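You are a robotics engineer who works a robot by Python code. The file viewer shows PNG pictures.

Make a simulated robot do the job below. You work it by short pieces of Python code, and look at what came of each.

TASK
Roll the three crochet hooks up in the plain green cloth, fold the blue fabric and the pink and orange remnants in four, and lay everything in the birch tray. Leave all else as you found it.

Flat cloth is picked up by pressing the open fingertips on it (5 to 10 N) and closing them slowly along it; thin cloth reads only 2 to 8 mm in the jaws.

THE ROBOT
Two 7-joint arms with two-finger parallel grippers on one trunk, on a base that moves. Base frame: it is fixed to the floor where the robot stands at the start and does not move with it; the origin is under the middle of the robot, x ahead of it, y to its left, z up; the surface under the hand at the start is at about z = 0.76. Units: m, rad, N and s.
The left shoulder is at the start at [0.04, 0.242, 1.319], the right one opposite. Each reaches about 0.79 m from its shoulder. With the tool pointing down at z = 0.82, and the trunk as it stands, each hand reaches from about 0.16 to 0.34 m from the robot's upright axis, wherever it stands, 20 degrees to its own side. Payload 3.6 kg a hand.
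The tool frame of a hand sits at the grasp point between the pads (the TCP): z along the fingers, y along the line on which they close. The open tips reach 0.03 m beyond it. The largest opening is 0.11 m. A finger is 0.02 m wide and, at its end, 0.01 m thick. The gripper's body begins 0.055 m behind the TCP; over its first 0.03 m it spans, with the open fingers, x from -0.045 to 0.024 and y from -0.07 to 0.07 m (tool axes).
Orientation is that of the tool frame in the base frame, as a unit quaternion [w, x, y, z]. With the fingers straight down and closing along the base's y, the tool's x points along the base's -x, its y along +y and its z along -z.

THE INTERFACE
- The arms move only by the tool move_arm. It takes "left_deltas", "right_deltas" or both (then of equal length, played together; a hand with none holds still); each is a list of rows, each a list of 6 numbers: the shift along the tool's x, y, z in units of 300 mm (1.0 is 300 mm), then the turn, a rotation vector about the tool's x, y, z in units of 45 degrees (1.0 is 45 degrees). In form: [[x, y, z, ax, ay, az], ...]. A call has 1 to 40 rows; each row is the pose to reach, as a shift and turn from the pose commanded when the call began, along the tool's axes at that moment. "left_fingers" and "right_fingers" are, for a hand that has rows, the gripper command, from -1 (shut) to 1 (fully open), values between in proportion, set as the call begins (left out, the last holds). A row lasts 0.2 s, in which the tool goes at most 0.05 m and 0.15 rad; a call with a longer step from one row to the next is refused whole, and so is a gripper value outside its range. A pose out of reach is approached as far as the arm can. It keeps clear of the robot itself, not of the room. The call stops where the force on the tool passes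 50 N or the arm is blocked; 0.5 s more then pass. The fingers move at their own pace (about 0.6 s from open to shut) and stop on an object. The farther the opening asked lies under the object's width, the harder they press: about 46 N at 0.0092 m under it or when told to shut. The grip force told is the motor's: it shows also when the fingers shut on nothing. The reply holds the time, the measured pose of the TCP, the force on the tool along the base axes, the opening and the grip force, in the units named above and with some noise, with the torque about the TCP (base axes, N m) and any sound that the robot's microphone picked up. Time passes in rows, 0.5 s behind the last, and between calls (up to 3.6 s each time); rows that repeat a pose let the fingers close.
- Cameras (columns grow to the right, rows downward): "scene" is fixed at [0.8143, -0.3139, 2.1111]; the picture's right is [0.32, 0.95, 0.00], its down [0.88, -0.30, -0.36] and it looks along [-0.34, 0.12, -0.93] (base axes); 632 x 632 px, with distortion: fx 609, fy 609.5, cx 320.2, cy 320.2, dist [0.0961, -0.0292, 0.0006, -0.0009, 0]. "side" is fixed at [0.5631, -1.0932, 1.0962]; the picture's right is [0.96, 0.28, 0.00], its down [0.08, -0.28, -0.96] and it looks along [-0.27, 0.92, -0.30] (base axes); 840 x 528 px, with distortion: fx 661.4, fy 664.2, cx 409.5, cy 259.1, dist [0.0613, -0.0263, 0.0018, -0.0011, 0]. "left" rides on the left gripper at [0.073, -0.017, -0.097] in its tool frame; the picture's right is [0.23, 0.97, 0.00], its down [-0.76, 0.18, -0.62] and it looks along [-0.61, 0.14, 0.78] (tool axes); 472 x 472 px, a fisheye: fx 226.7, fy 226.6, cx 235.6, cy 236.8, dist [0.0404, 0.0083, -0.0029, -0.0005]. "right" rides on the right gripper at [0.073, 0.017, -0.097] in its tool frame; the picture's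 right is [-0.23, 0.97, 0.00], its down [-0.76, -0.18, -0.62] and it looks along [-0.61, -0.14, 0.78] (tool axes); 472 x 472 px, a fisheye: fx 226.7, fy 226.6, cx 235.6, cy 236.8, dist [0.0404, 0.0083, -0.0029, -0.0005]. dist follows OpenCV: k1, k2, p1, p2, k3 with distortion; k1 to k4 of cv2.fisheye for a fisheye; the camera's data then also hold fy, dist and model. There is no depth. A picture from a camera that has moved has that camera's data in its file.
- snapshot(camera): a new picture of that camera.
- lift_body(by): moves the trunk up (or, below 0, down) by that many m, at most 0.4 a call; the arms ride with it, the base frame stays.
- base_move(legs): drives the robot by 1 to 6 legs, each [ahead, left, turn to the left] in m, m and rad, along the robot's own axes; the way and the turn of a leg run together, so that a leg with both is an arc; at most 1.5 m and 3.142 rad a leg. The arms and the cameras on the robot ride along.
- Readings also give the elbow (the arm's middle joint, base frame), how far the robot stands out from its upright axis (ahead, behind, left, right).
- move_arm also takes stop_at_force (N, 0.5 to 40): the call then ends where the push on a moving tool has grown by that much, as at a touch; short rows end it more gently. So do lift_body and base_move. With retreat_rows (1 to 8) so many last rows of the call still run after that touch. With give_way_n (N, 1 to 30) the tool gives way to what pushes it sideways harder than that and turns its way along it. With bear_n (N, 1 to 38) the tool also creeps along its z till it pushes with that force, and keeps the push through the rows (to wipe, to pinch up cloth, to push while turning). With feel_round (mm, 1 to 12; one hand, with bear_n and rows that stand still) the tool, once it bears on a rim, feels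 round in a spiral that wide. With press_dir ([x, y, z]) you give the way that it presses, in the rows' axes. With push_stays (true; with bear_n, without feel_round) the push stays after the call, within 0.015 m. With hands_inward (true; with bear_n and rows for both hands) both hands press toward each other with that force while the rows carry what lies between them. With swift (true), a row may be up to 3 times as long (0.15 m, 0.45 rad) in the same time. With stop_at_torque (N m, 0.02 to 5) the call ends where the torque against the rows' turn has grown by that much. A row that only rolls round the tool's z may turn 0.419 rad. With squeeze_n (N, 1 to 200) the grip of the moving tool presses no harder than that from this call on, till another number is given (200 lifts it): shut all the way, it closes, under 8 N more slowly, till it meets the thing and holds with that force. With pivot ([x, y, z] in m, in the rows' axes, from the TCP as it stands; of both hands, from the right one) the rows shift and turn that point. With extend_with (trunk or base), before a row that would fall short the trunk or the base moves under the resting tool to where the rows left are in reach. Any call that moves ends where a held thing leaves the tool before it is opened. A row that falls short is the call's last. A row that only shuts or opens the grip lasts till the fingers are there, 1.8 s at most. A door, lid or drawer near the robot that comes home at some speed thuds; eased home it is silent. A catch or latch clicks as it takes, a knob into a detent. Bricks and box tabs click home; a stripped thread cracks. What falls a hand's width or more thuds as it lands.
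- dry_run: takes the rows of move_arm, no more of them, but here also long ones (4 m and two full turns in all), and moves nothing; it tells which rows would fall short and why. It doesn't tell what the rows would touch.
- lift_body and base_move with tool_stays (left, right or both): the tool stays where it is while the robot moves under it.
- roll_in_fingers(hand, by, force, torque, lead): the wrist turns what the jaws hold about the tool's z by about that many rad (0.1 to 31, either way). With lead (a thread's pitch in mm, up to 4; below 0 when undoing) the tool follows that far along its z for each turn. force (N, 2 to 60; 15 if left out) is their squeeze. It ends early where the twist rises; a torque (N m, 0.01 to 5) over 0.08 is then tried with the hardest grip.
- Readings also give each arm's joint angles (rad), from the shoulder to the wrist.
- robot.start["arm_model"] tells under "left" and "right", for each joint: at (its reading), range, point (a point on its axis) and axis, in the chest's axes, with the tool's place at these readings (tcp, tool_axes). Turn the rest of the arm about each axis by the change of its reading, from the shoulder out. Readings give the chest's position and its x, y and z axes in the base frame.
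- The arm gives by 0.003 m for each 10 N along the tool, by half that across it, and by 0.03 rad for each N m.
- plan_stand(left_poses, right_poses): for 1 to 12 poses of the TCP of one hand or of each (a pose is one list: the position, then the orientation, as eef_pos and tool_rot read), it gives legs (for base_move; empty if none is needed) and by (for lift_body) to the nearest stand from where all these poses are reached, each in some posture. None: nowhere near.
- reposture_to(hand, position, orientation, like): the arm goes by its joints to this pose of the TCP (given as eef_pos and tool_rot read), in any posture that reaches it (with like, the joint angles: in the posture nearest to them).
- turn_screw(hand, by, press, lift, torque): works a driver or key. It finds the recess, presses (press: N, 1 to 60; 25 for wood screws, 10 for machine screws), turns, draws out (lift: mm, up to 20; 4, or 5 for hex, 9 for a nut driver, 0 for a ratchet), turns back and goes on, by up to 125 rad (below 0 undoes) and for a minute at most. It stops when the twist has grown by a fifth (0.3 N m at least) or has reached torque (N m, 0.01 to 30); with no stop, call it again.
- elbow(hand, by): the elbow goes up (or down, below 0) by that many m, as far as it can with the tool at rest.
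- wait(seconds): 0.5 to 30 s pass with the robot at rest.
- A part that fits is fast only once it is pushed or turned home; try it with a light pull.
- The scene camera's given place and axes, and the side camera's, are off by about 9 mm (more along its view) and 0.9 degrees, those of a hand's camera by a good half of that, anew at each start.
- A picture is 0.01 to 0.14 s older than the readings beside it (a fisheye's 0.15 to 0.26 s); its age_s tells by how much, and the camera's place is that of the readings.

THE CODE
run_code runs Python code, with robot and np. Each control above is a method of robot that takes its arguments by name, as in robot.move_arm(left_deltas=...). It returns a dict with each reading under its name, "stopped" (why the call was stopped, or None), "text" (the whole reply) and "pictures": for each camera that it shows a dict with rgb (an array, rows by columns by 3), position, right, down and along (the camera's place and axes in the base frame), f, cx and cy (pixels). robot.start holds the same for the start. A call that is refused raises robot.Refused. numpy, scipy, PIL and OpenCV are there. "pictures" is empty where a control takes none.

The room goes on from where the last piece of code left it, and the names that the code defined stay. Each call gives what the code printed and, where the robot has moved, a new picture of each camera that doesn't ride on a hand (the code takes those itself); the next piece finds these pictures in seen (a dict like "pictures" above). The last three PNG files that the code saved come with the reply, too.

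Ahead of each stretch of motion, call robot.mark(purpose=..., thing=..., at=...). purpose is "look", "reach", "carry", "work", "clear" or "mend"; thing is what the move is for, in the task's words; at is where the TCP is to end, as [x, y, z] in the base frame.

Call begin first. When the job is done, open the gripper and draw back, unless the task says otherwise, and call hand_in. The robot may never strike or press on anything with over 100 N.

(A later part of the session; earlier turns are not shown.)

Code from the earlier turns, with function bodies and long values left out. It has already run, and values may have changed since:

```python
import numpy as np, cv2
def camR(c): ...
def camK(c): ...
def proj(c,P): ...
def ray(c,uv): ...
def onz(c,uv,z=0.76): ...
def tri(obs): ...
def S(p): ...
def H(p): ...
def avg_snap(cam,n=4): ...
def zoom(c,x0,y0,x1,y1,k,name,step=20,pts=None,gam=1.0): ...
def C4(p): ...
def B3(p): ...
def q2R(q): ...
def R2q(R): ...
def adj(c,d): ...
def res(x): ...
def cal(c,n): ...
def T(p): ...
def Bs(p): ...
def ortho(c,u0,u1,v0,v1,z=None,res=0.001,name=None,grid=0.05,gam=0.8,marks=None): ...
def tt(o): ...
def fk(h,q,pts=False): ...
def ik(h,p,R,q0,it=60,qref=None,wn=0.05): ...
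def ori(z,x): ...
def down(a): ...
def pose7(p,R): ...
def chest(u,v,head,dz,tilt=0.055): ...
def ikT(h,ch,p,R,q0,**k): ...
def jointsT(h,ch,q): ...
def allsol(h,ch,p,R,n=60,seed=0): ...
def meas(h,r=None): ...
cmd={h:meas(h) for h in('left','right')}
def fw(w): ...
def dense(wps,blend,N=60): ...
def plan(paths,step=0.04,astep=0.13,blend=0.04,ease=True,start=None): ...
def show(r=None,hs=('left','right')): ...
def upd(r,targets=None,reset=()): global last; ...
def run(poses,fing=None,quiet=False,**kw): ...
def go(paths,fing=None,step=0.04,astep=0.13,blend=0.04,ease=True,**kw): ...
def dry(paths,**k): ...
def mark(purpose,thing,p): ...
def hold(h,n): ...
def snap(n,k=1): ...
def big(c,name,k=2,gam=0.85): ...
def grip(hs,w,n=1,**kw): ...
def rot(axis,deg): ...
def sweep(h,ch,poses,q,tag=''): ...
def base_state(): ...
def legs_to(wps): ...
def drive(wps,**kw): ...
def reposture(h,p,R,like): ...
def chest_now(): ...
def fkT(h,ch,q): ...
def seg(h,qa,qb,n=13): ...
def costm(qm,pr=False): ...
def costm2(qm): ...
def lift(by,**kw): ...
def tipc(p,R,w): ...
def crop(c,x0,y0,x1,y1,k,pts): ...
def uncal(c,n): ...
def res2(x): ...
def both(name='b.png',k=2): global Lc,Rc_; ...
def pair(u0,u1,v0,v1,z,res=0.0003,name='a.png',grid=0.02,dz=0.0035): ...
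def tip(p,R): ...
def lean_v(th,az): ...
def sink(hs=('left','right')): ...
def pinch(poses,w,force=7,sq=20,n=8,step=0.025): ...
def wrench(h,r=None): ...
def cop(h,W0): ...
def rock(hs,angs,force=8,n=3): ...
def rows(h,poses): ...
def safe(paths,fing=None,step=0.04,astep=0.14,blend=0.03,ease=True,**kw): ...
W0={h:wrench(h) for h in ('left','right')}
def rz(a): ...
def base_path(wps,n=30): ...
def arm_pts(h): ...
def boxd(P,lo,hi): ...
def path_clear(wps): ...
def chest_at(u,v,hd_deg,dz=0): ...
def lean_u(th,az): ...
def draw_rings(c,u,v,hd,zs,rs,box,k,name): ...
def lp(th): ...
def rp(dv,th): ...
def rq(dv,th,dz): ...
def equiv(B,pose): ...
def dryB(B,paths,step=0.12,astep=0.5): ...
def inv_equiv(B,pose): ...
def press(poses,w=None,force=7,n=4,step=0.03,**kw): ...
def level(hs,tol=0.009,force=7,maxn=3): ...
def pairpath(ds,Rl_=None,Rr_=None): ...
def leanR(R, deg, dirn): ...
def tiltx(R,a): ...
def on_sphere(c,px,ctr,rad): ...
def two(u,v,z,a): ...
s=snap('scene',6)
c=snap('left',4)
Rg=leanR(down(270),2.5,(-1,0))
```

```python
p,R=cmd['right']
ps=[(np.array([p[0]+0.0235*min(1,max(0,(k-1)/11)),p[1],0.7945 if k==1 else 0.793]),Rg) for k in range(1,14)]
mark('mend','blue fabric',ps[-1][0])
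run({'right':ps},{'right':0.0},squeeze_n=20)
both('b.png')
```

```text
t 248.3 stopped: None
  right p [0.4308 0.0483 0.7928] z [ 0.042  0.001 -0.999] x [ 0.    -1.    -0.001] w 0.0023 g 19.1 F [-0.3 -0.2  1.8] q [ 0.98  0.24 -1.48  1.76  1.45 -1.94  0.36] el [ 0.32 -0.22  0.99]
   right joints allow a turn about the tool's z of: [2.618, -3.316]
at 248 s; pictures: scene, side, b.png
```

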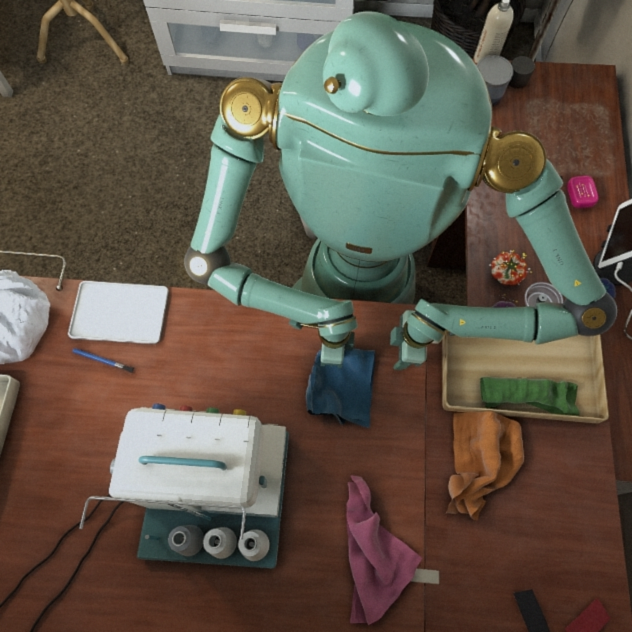

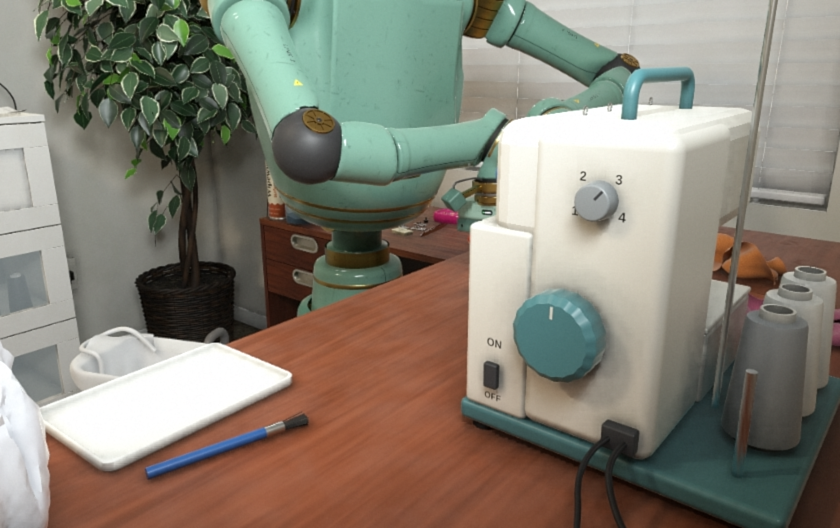

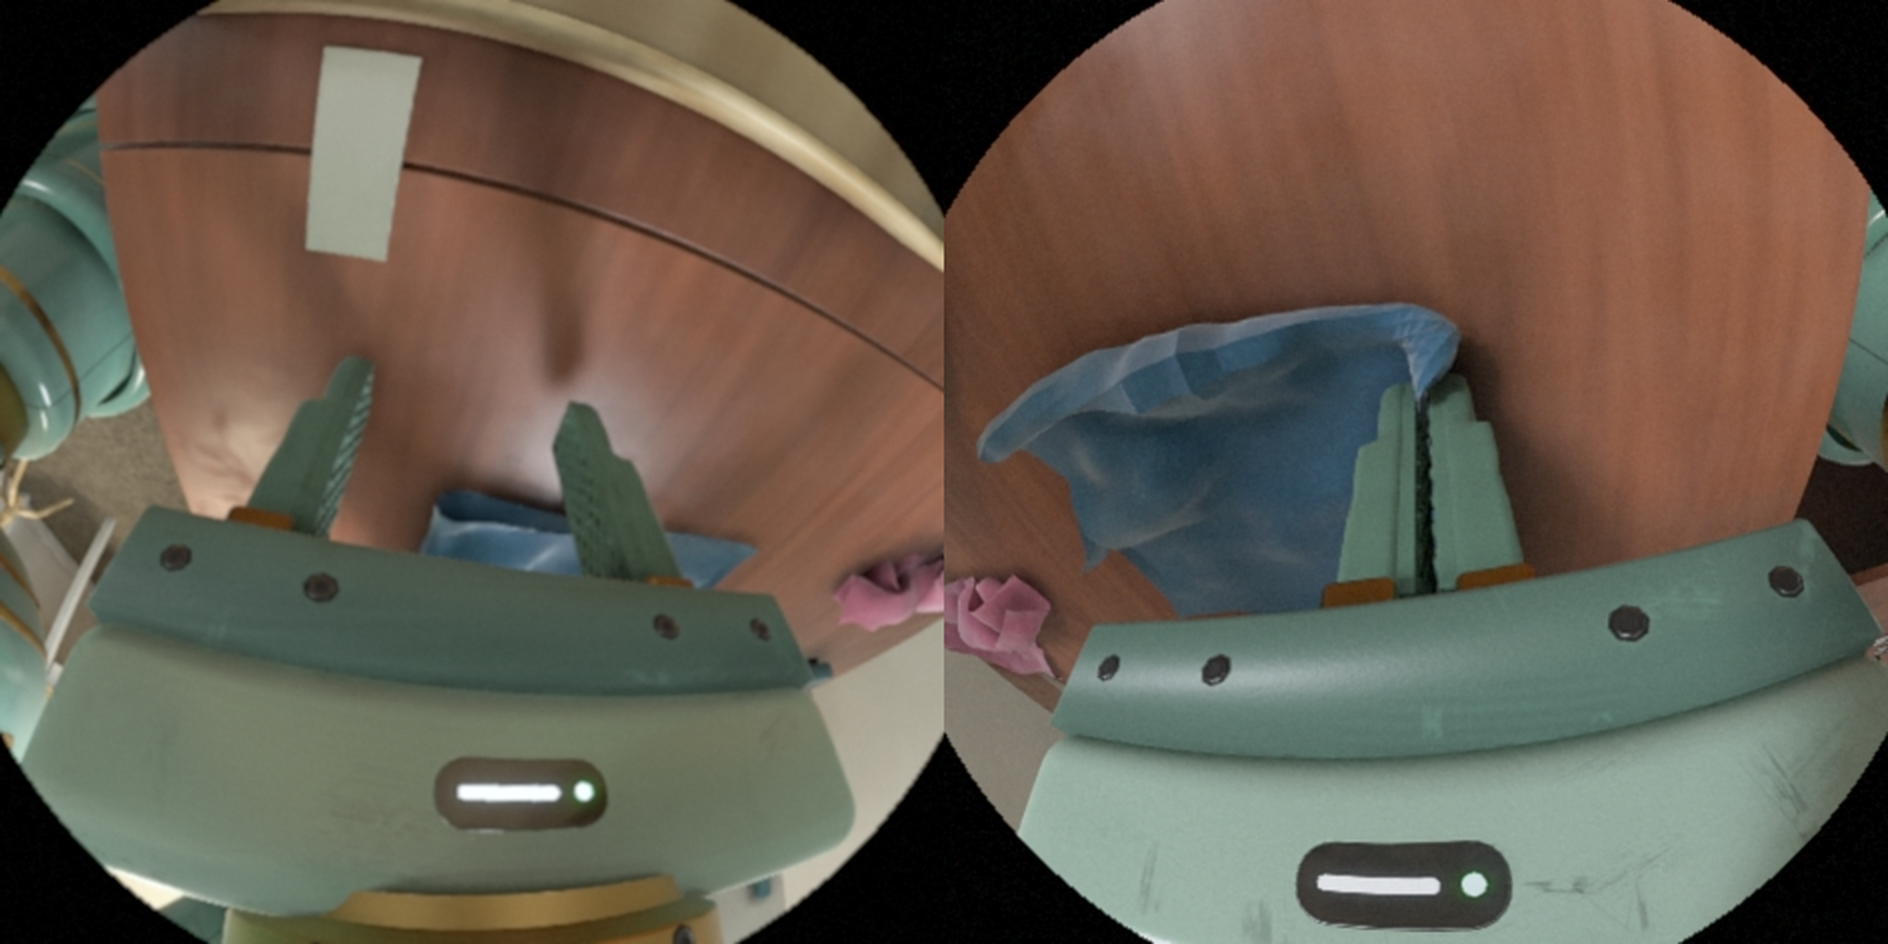

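```python
p,R=cmd['right']
tgt=(0.40,-0.075,0.975)
mark('mend','blue fabric',tgt)
r=safe({'right':[(p+[0,-0.005,0.05],R),((0.42,0.0,0.93),leanR(down(270),10,(0,-1))),(tgt,leanR(down(270),20,(0,-1)))],
        'left':[((0.42,0.20,0.84),leanR(down(90),10,(0,1))),((0.41,0.17,0.90),leanR(down(90),15,(0,1))),((0.40,0.12,0.93),leanR(down(90),20,(0,1)))]},{'left':0.07},step=0.035,blend=0.03)
both('b.png'); sd=snap('side',3); zoom(sd,330,100,540,320,4,'a.png',gam=0.7); s=snap('scene',3); zoom(s,220,270,400,420,5,'c.png',gam=0.6)
```

```text
t 250.4 stopped: None
  right p [ 0.4003 -0.0741  0.9756] z [ 0.003  0.334 -0.942] x [ 0.001 -0.942 -0.334] w 0.0023 g 19.2 F [0.6 0.2 0.7] q [ 1.11  0.82 -1.05  2.29  2.04 -1.89  0.2 ] el [ 0.26 -0.38  1.08]
  left p [0.4001 0.1202 0.9303] z [ 0.002 -0.347 -0.938] x [ 0.005  0.938 -0.347] w 0.0704 g 0.1 F [-0.2  0.1  1.1] q [ 1.31  0.69 -1.53  2.39  1.57 -1.56  0.74] el [0.45 0.47 1.1 ]
   left joints allow a turn about the tool's z of: [3.665, -2.269] | right joints allow a turn about the tool's z of: [2.967, -3.665]
at 251 s; pictures: scene, side, b.png, a.png, c.png
```

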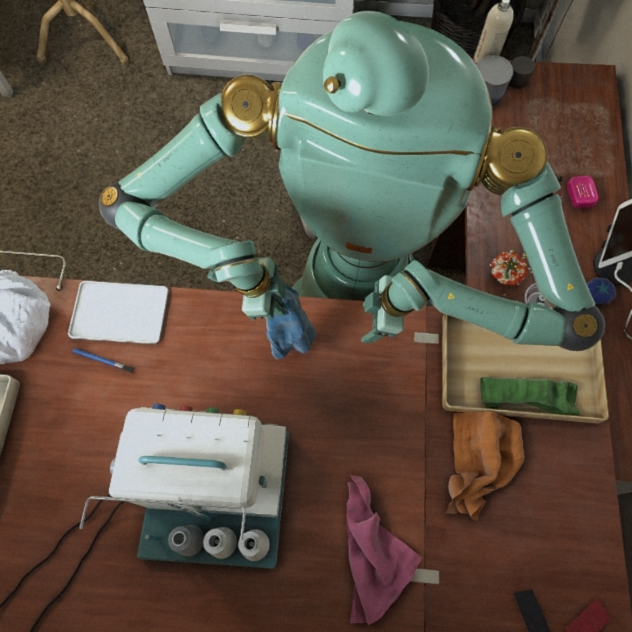

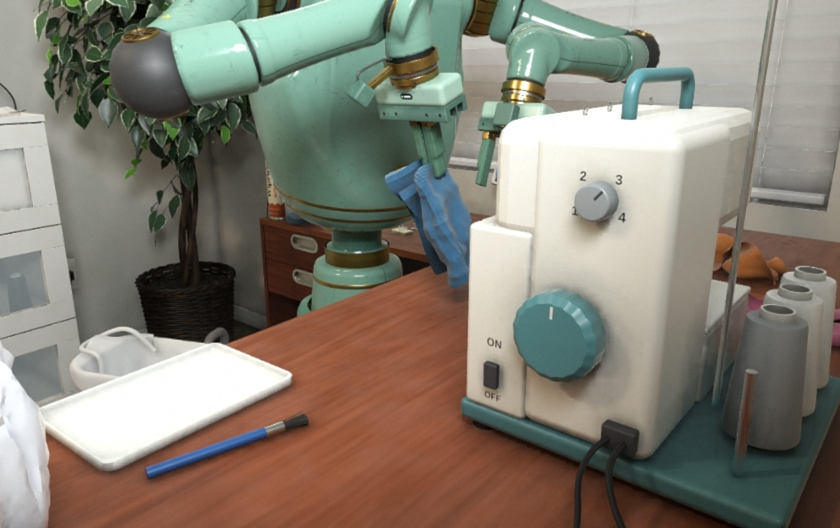

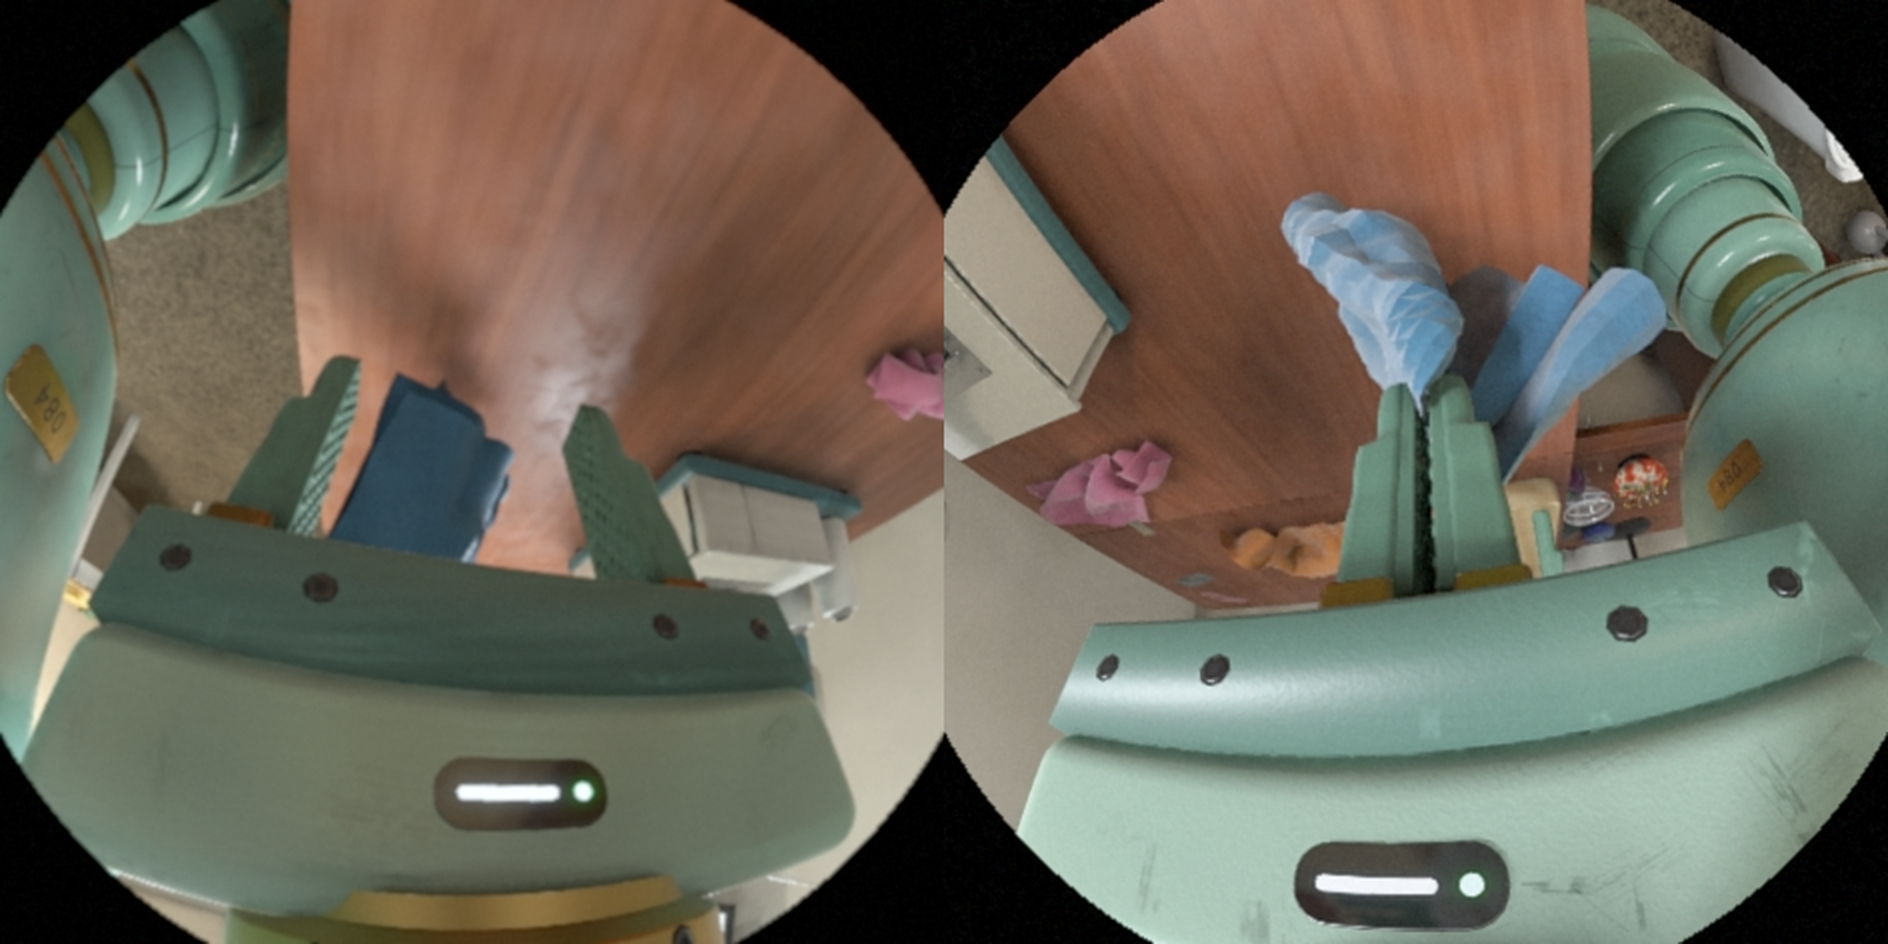

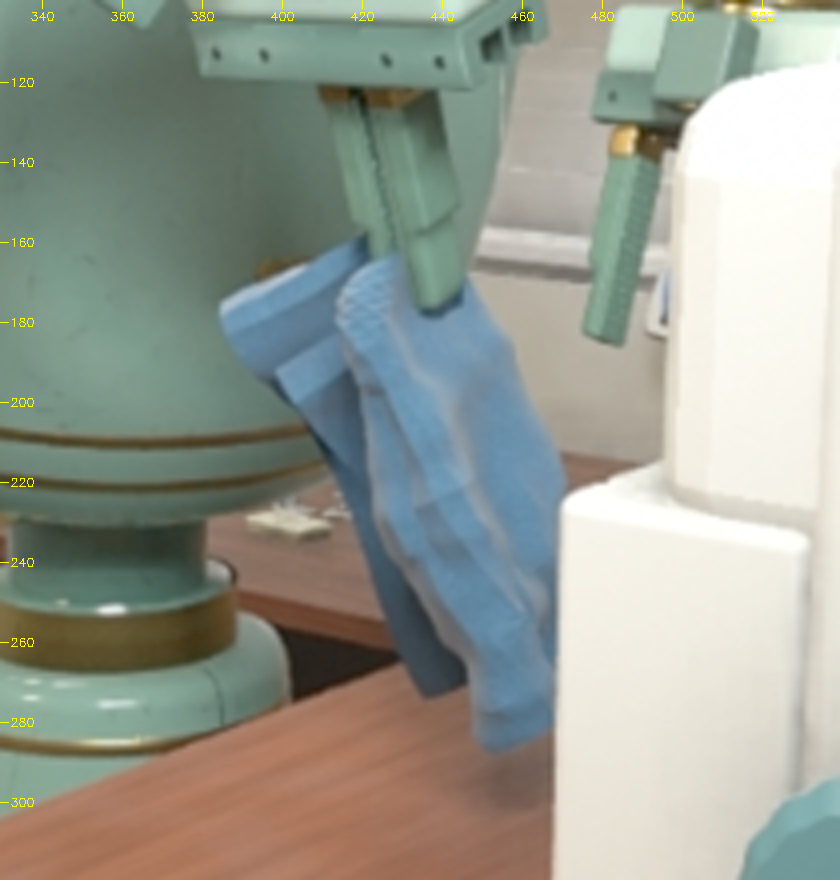

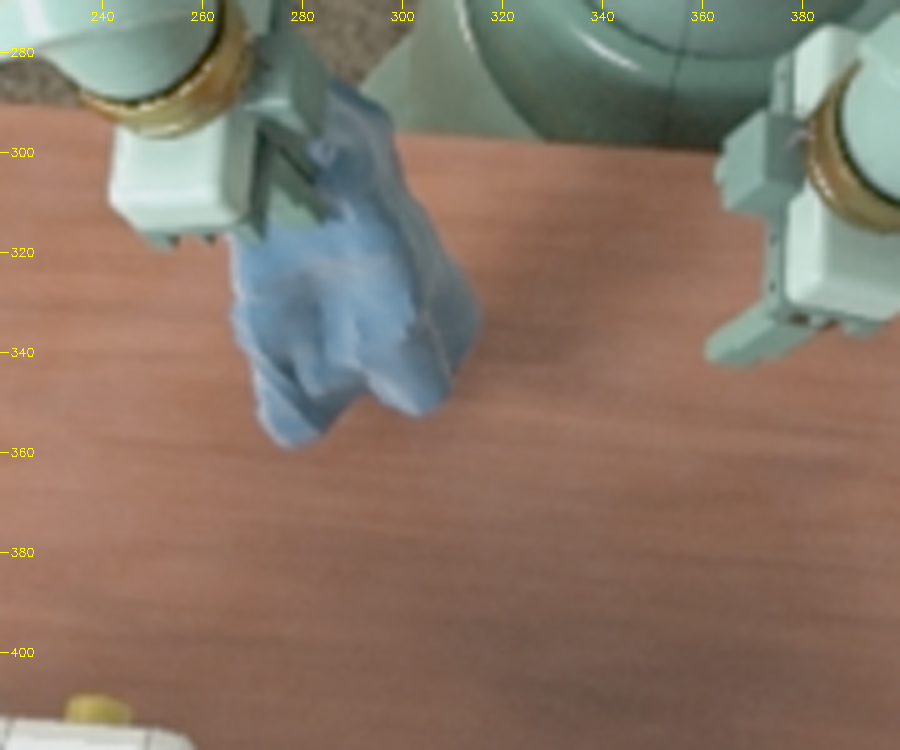

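```python
Rc_=snap('right',4); zoom(Rc_,150,80,380,260,4,'a.png',gam=0.7)
for nm,a,b in [('end1',(385,177),(350,141)),('end2',(399,191),(305,137)),('spine top',(414,178),(235,160)),('spine bot',(452,286),(187,100)),('corner',(437,273),(272,134))]:
    p,e=tri([(sd,np.array(a)),(Rc_,np.array(b))]); print(nm,T(p).round(3),e)
pr,Rr=meas('right'); print(pr+0.03*Rr[:,2])
Lc=snap('left',4); zoom(Lc,140,160,300,300,6,'b.png',gam=0.5)
```

```text
end1 [ 0.331 -0.091  0.936] [array([ 0.7, -0.1]), array([ 1.3, -1.2])]
end2 [ 0.353 -0.085  0.918] [array([ 1.2, -0.4]), array([ 1.7, -2.3])]
spine top [ 0.395 -0.101  0.944] [array([ 2.8, -1.9]), array([ 3.8, -8.1])]
spine bot [ 0.442 -0.081  0.797] [array([ 2.1, -0.9]), array([ 1.3, -2.6])]
corner [0.357 0.    0.778] [array([ 2. , -0.8]), array([ 1.3, -2.1])]
[ 0.4004 -0.0641  0.9473]
at 251 s; pictures: a.png, b.png
```

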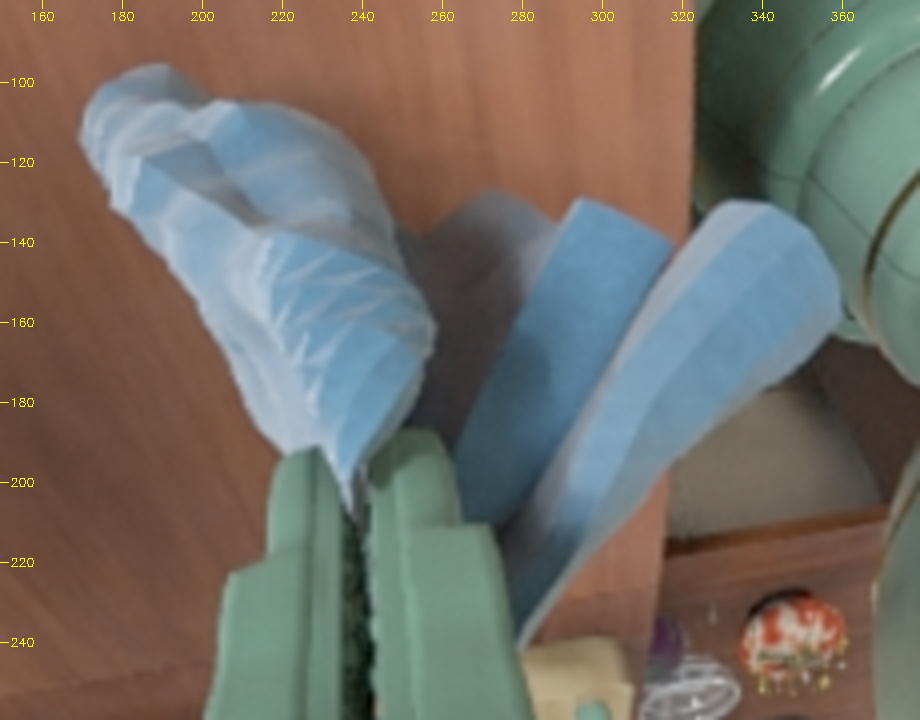

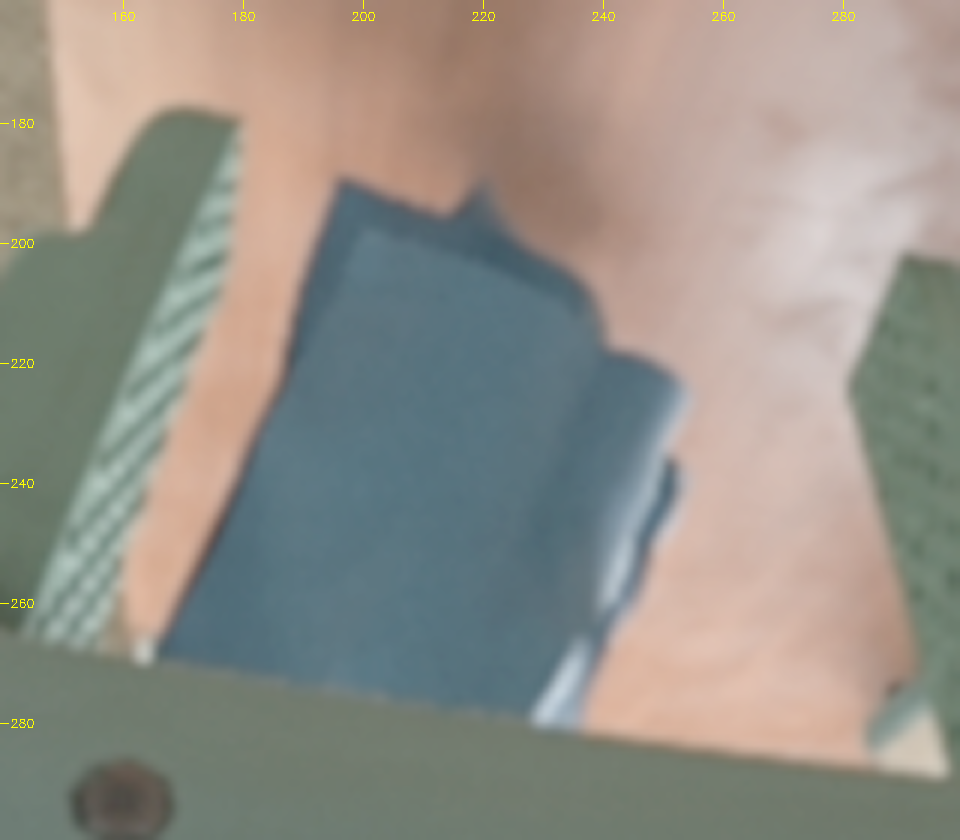

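```python
Rv=down(270)
mark('mend','blue fabric',(0.58,0.09,0.80))
PR=[tip((0.40,0.0,0.95),leanR(Rv,5,(0,1))),tip((0.395,0.075,0.945),leanR(Rv,22,(0,1)))]
PL=[((0.42,0.22,0.93),leanR(down(90),15,(0,1))),((0.48,0.30,0.90),leanR(down(90),10,(0,1)))]
r=safe({'right':PR,'left':PL},step=0.035,blend=0.03)
both('b.png'); s=snap('scene',3); zoom(s,280,270,440,420,5,'c.png',gam=0.6)
```

```text
t 253.6 stopped: None
  right p [0.395  0.0865 0.9725] z [-0.002 -0.376 -0.927] x [ 0.003 -0.927  0.376] w 0.0023 g 19.5 F [-0.2  0.6 -0.2] q [ 1.72 -0.12 -1.73  1.8   2.42 -2.24  0.97] el [ 0.41 -0.13  1.2 ]
  left p [0.4796 0.3007 0.8996] z [-0.001 -0.177 -0.984] x [ 0.001  0.984 -0.177] w 0.0704 g 0.0 F [-0.1  0.2  0.7] q [ 1.27  1.21 -1.49  2.25  1.74 -1.48  0.08] el [0.36 0.59 1.14]
   left joints allow a turn about the tool's z of: [2.967, -2.793] | right joints allow a turn about the tool's z of: [2.618, -4.363]
at 254 s; pictures: scene, side, b.png, c.png
```

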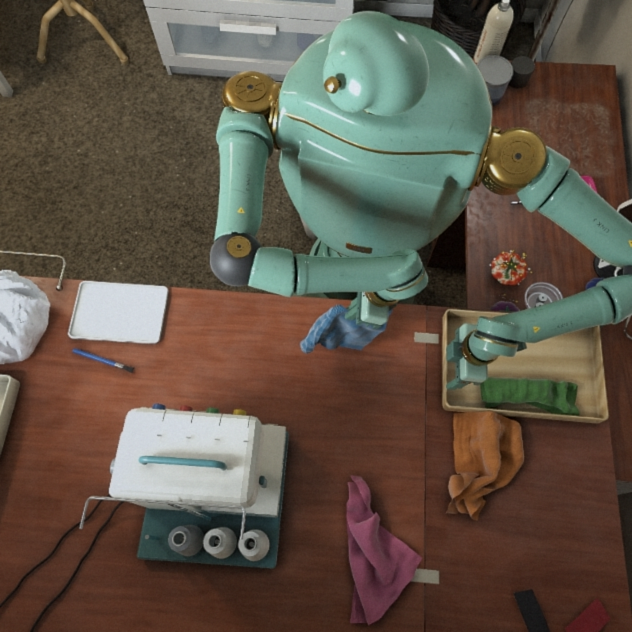

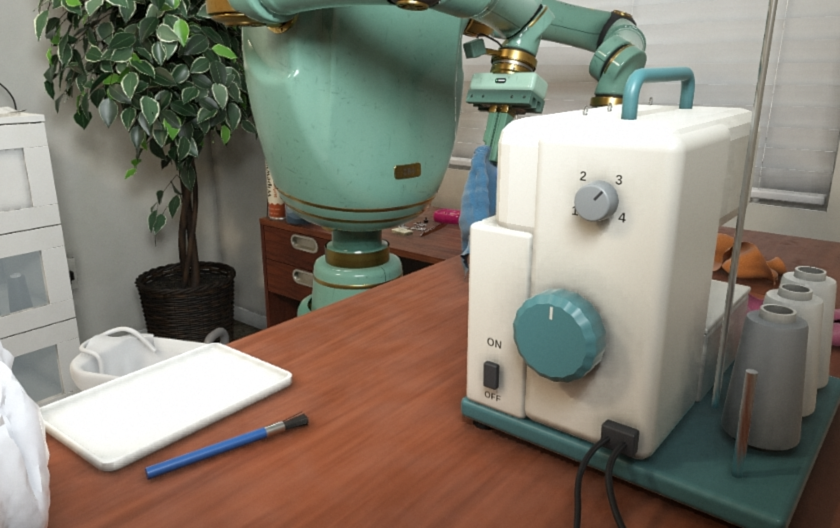

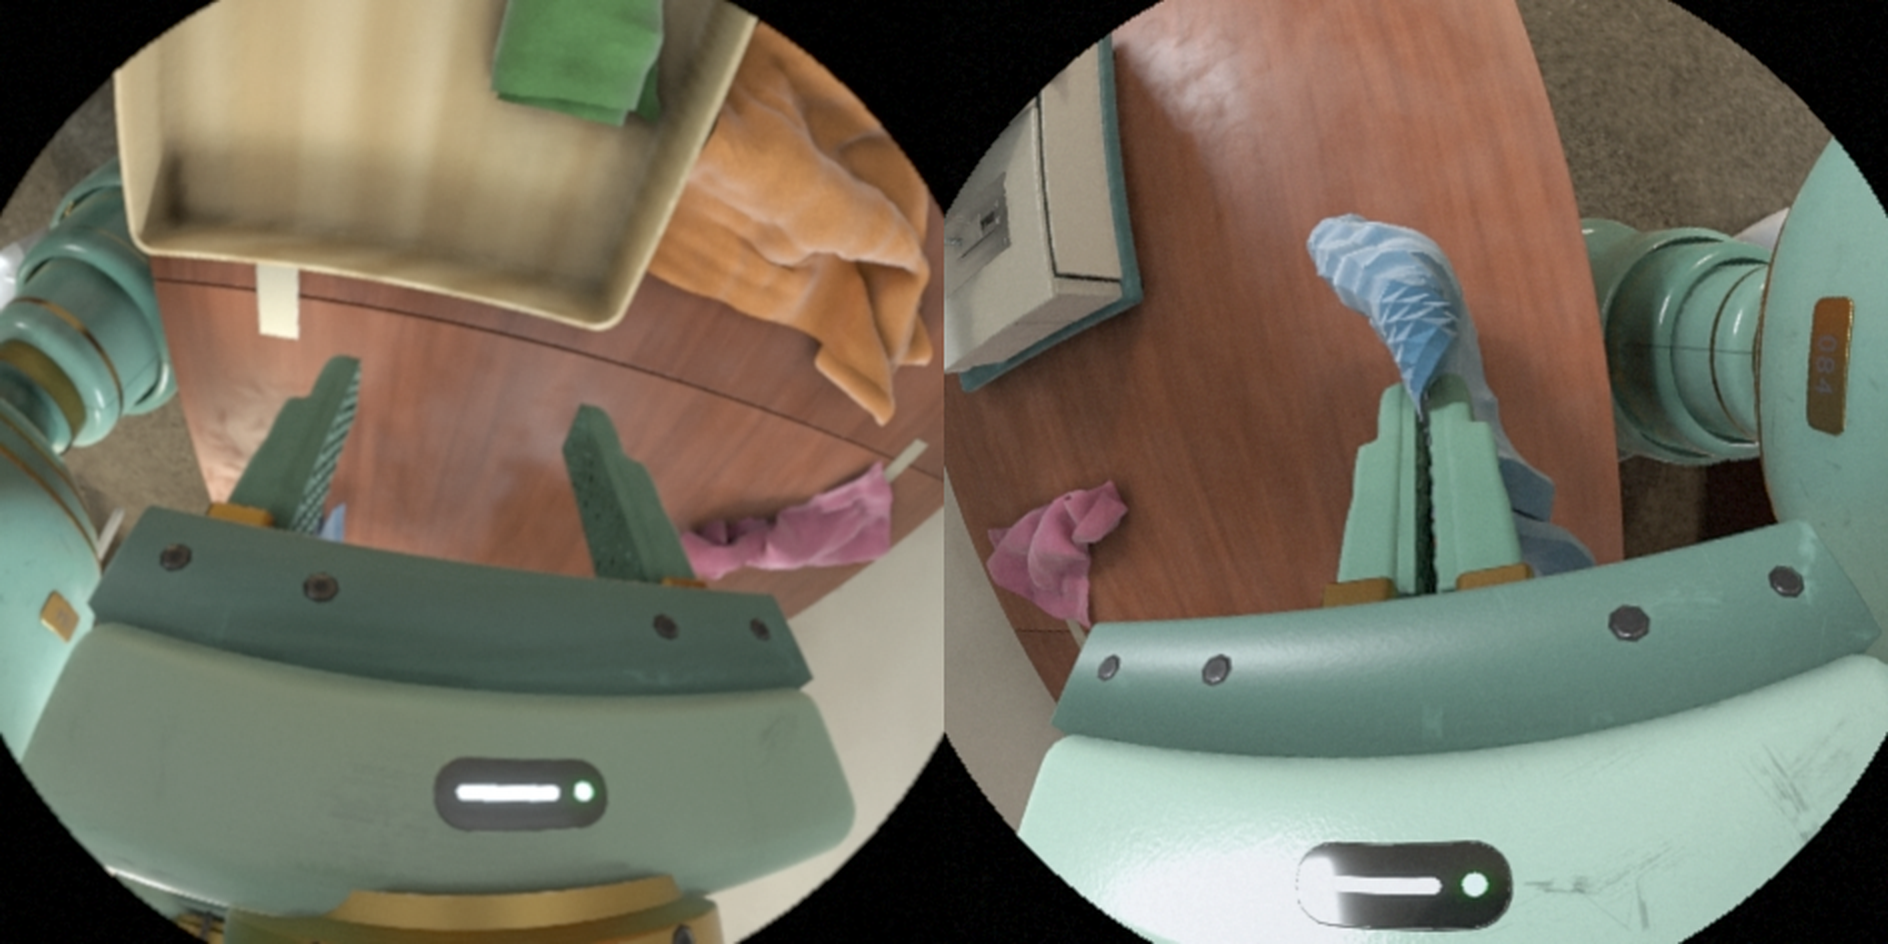

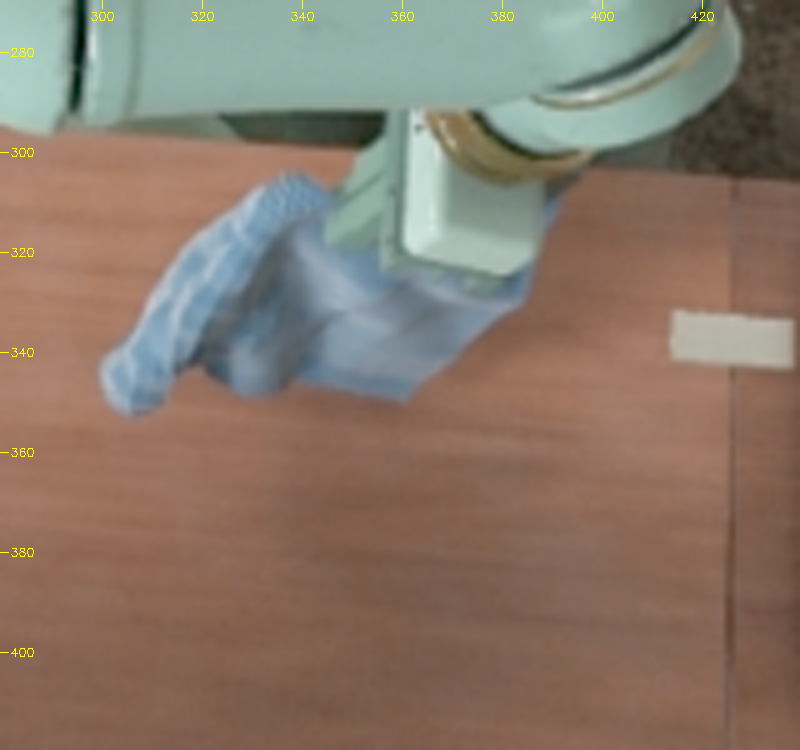

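```python
def Rz_(az,lu,lv): return leanR(leanR(down(az),lv,(0,1)),lu,(1,0))
PR=[tip((u,v,z),Rz_(270,lu,lv)) for u,v,z,lu,lv in [(0.43,0.075,0.935,16,20),(0.485,0.072,0.90,20,14),(0.535,0.07,0.852,15,8),(0.572,0.07,0.805,8,3),(0.59,0.07,0.772,3,0)]]
mark('mend','blue fabric',PR[-1][0])
r=safe({'right':PR},step=0.024,blend=0.02)
both('b.png'); s=snap('scene',3); zoom(s,280,310,440,450,6,'c.png',gam=0.6); pair(0.36,0.66,-0.06,0.27,0.77,res=0.0005)
```

```text
t 257.1 stopped: None
  right p [0.5914 0.0697 0.8014] z [-0.052 -0.002 -0.999] x [ 0.003 -1.     0.002] w 0.0023 g 20.0 F [-0.1  0.5  0.7] q [ 1.19 -0.17 -1.34  0.78  1.57 -1.75 -0.28] el [ 0.38 -0.11  1.05]
   right joints allow a turn about the tool's z of: [3.316, -2.618]
at 257 s; pictures: scene, side, b.png, c.png, a.png
```

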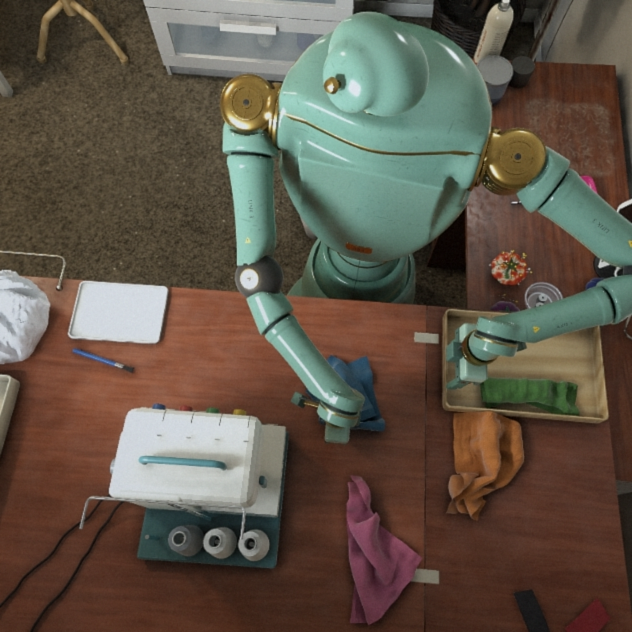

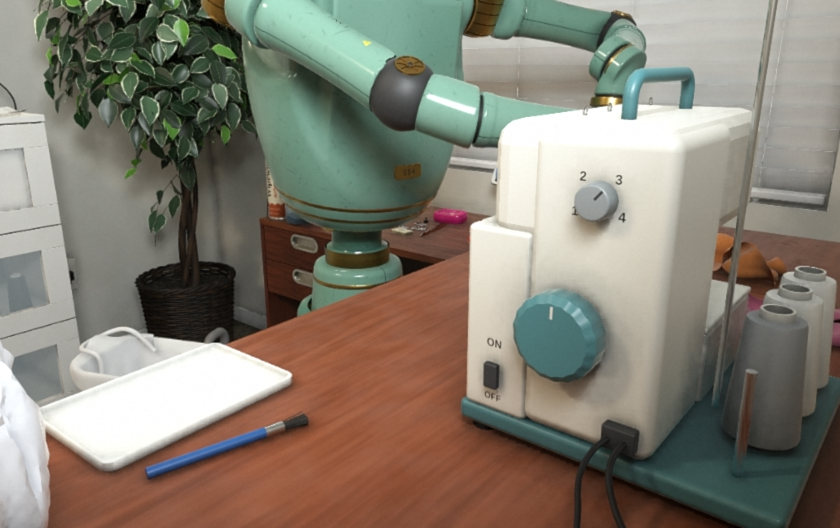

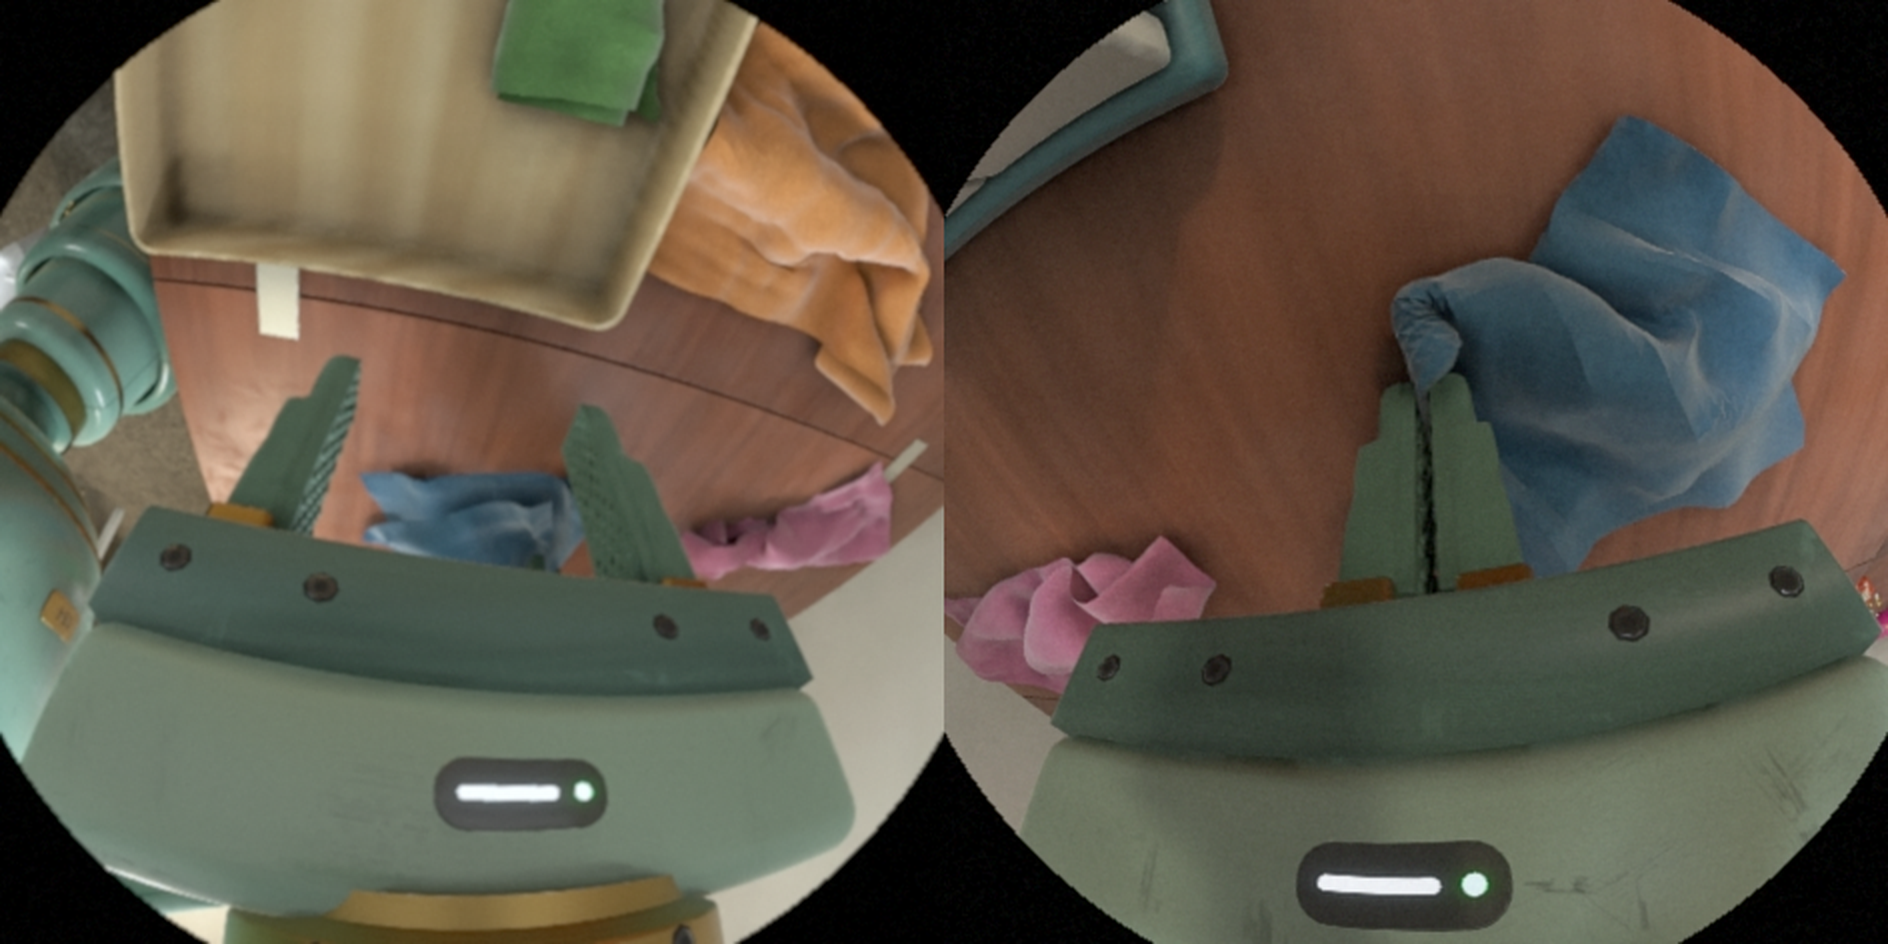

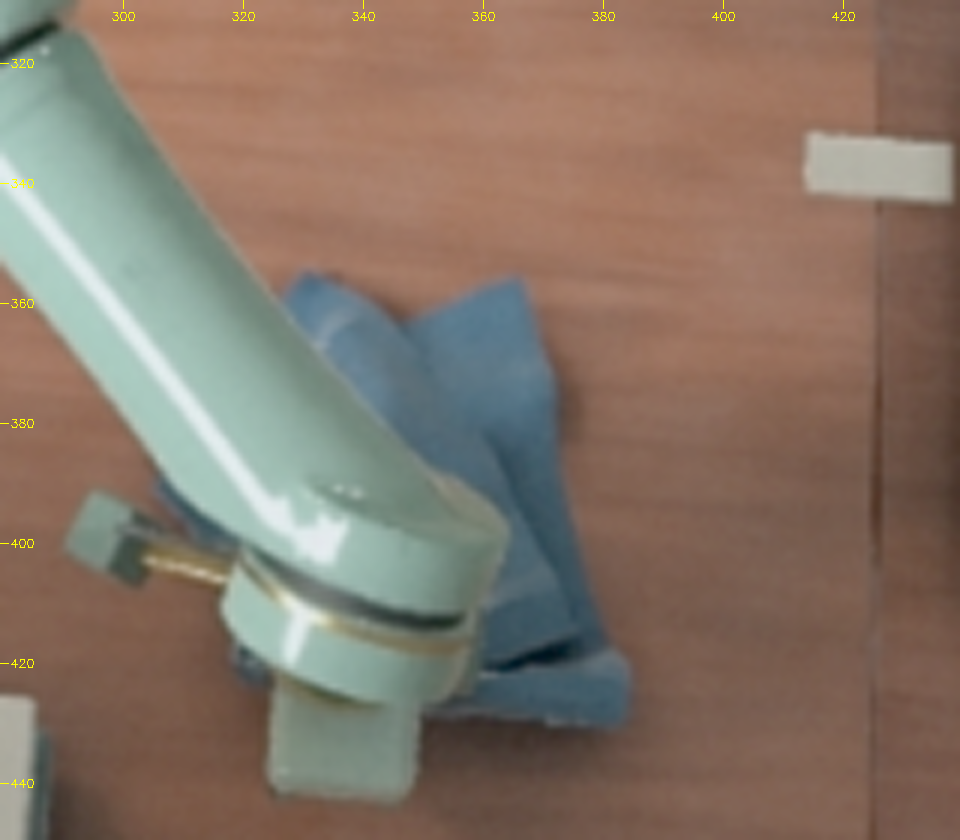

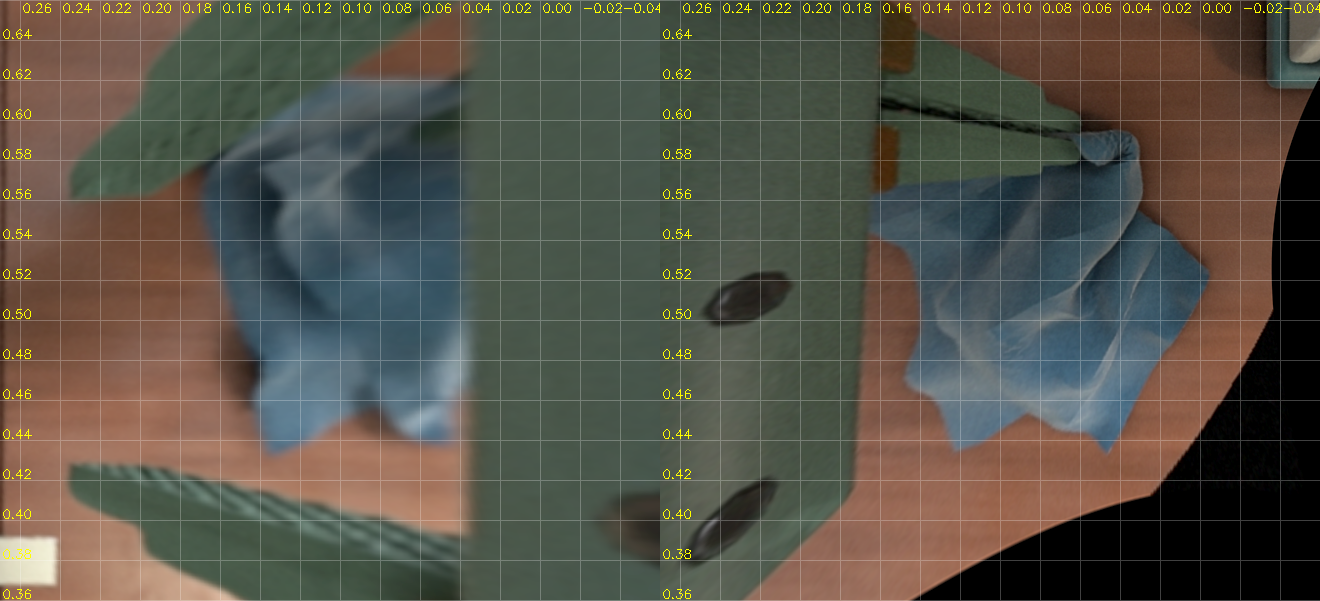

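```python
pr,Rr=cmd['right']
mark('mend','blue fabric',(0.555,0.11,0.87))
P=plan({'right':[(pr+[0,0,0.012],Rr),(pr+[-0.003,0,0.055],down(265)),((0.565,0.085,0.875),down(200)),((0.555,0.11,0.87),down(135))]},0.035,0.15,0.015)
P={h:[cmd[h]]+v for h,v in P.items()}
t=robot.dry_run(**{h+'_deltas':rows(h,v) for h,v in P.items()})['text']; print(len(P['right']),t[:600])
if 'every row' in t:
    run(P,{'right':0.034})
    both('b.png'); s=snap('scene',3); zoom(s,280,310,440,450,6,'c.png',gam=0.6); pair(0.40,0.66,-0.03,0.22,0.775,res=0.0004)
```

```text
19 every row is in reach
t 266.1 stopped: None
  right p [0.5549 0.1101 0.87  ] z [ 0.002 -0.002 -1.   ] x [-0.706  0.709 -0.003] w 0.0343 g 0.0 F [0.3 0.3 0.3] q [ 1.32 -0.1  -1.47  1.16  1.75 -1.87  2.46] el [ 0.39 -0.13  1.08]
   right joints allow a turn about the tool's z of: [0.524, -5.411]
at 266 s; pictures: scene, side, b.png, c.png, a.png
```

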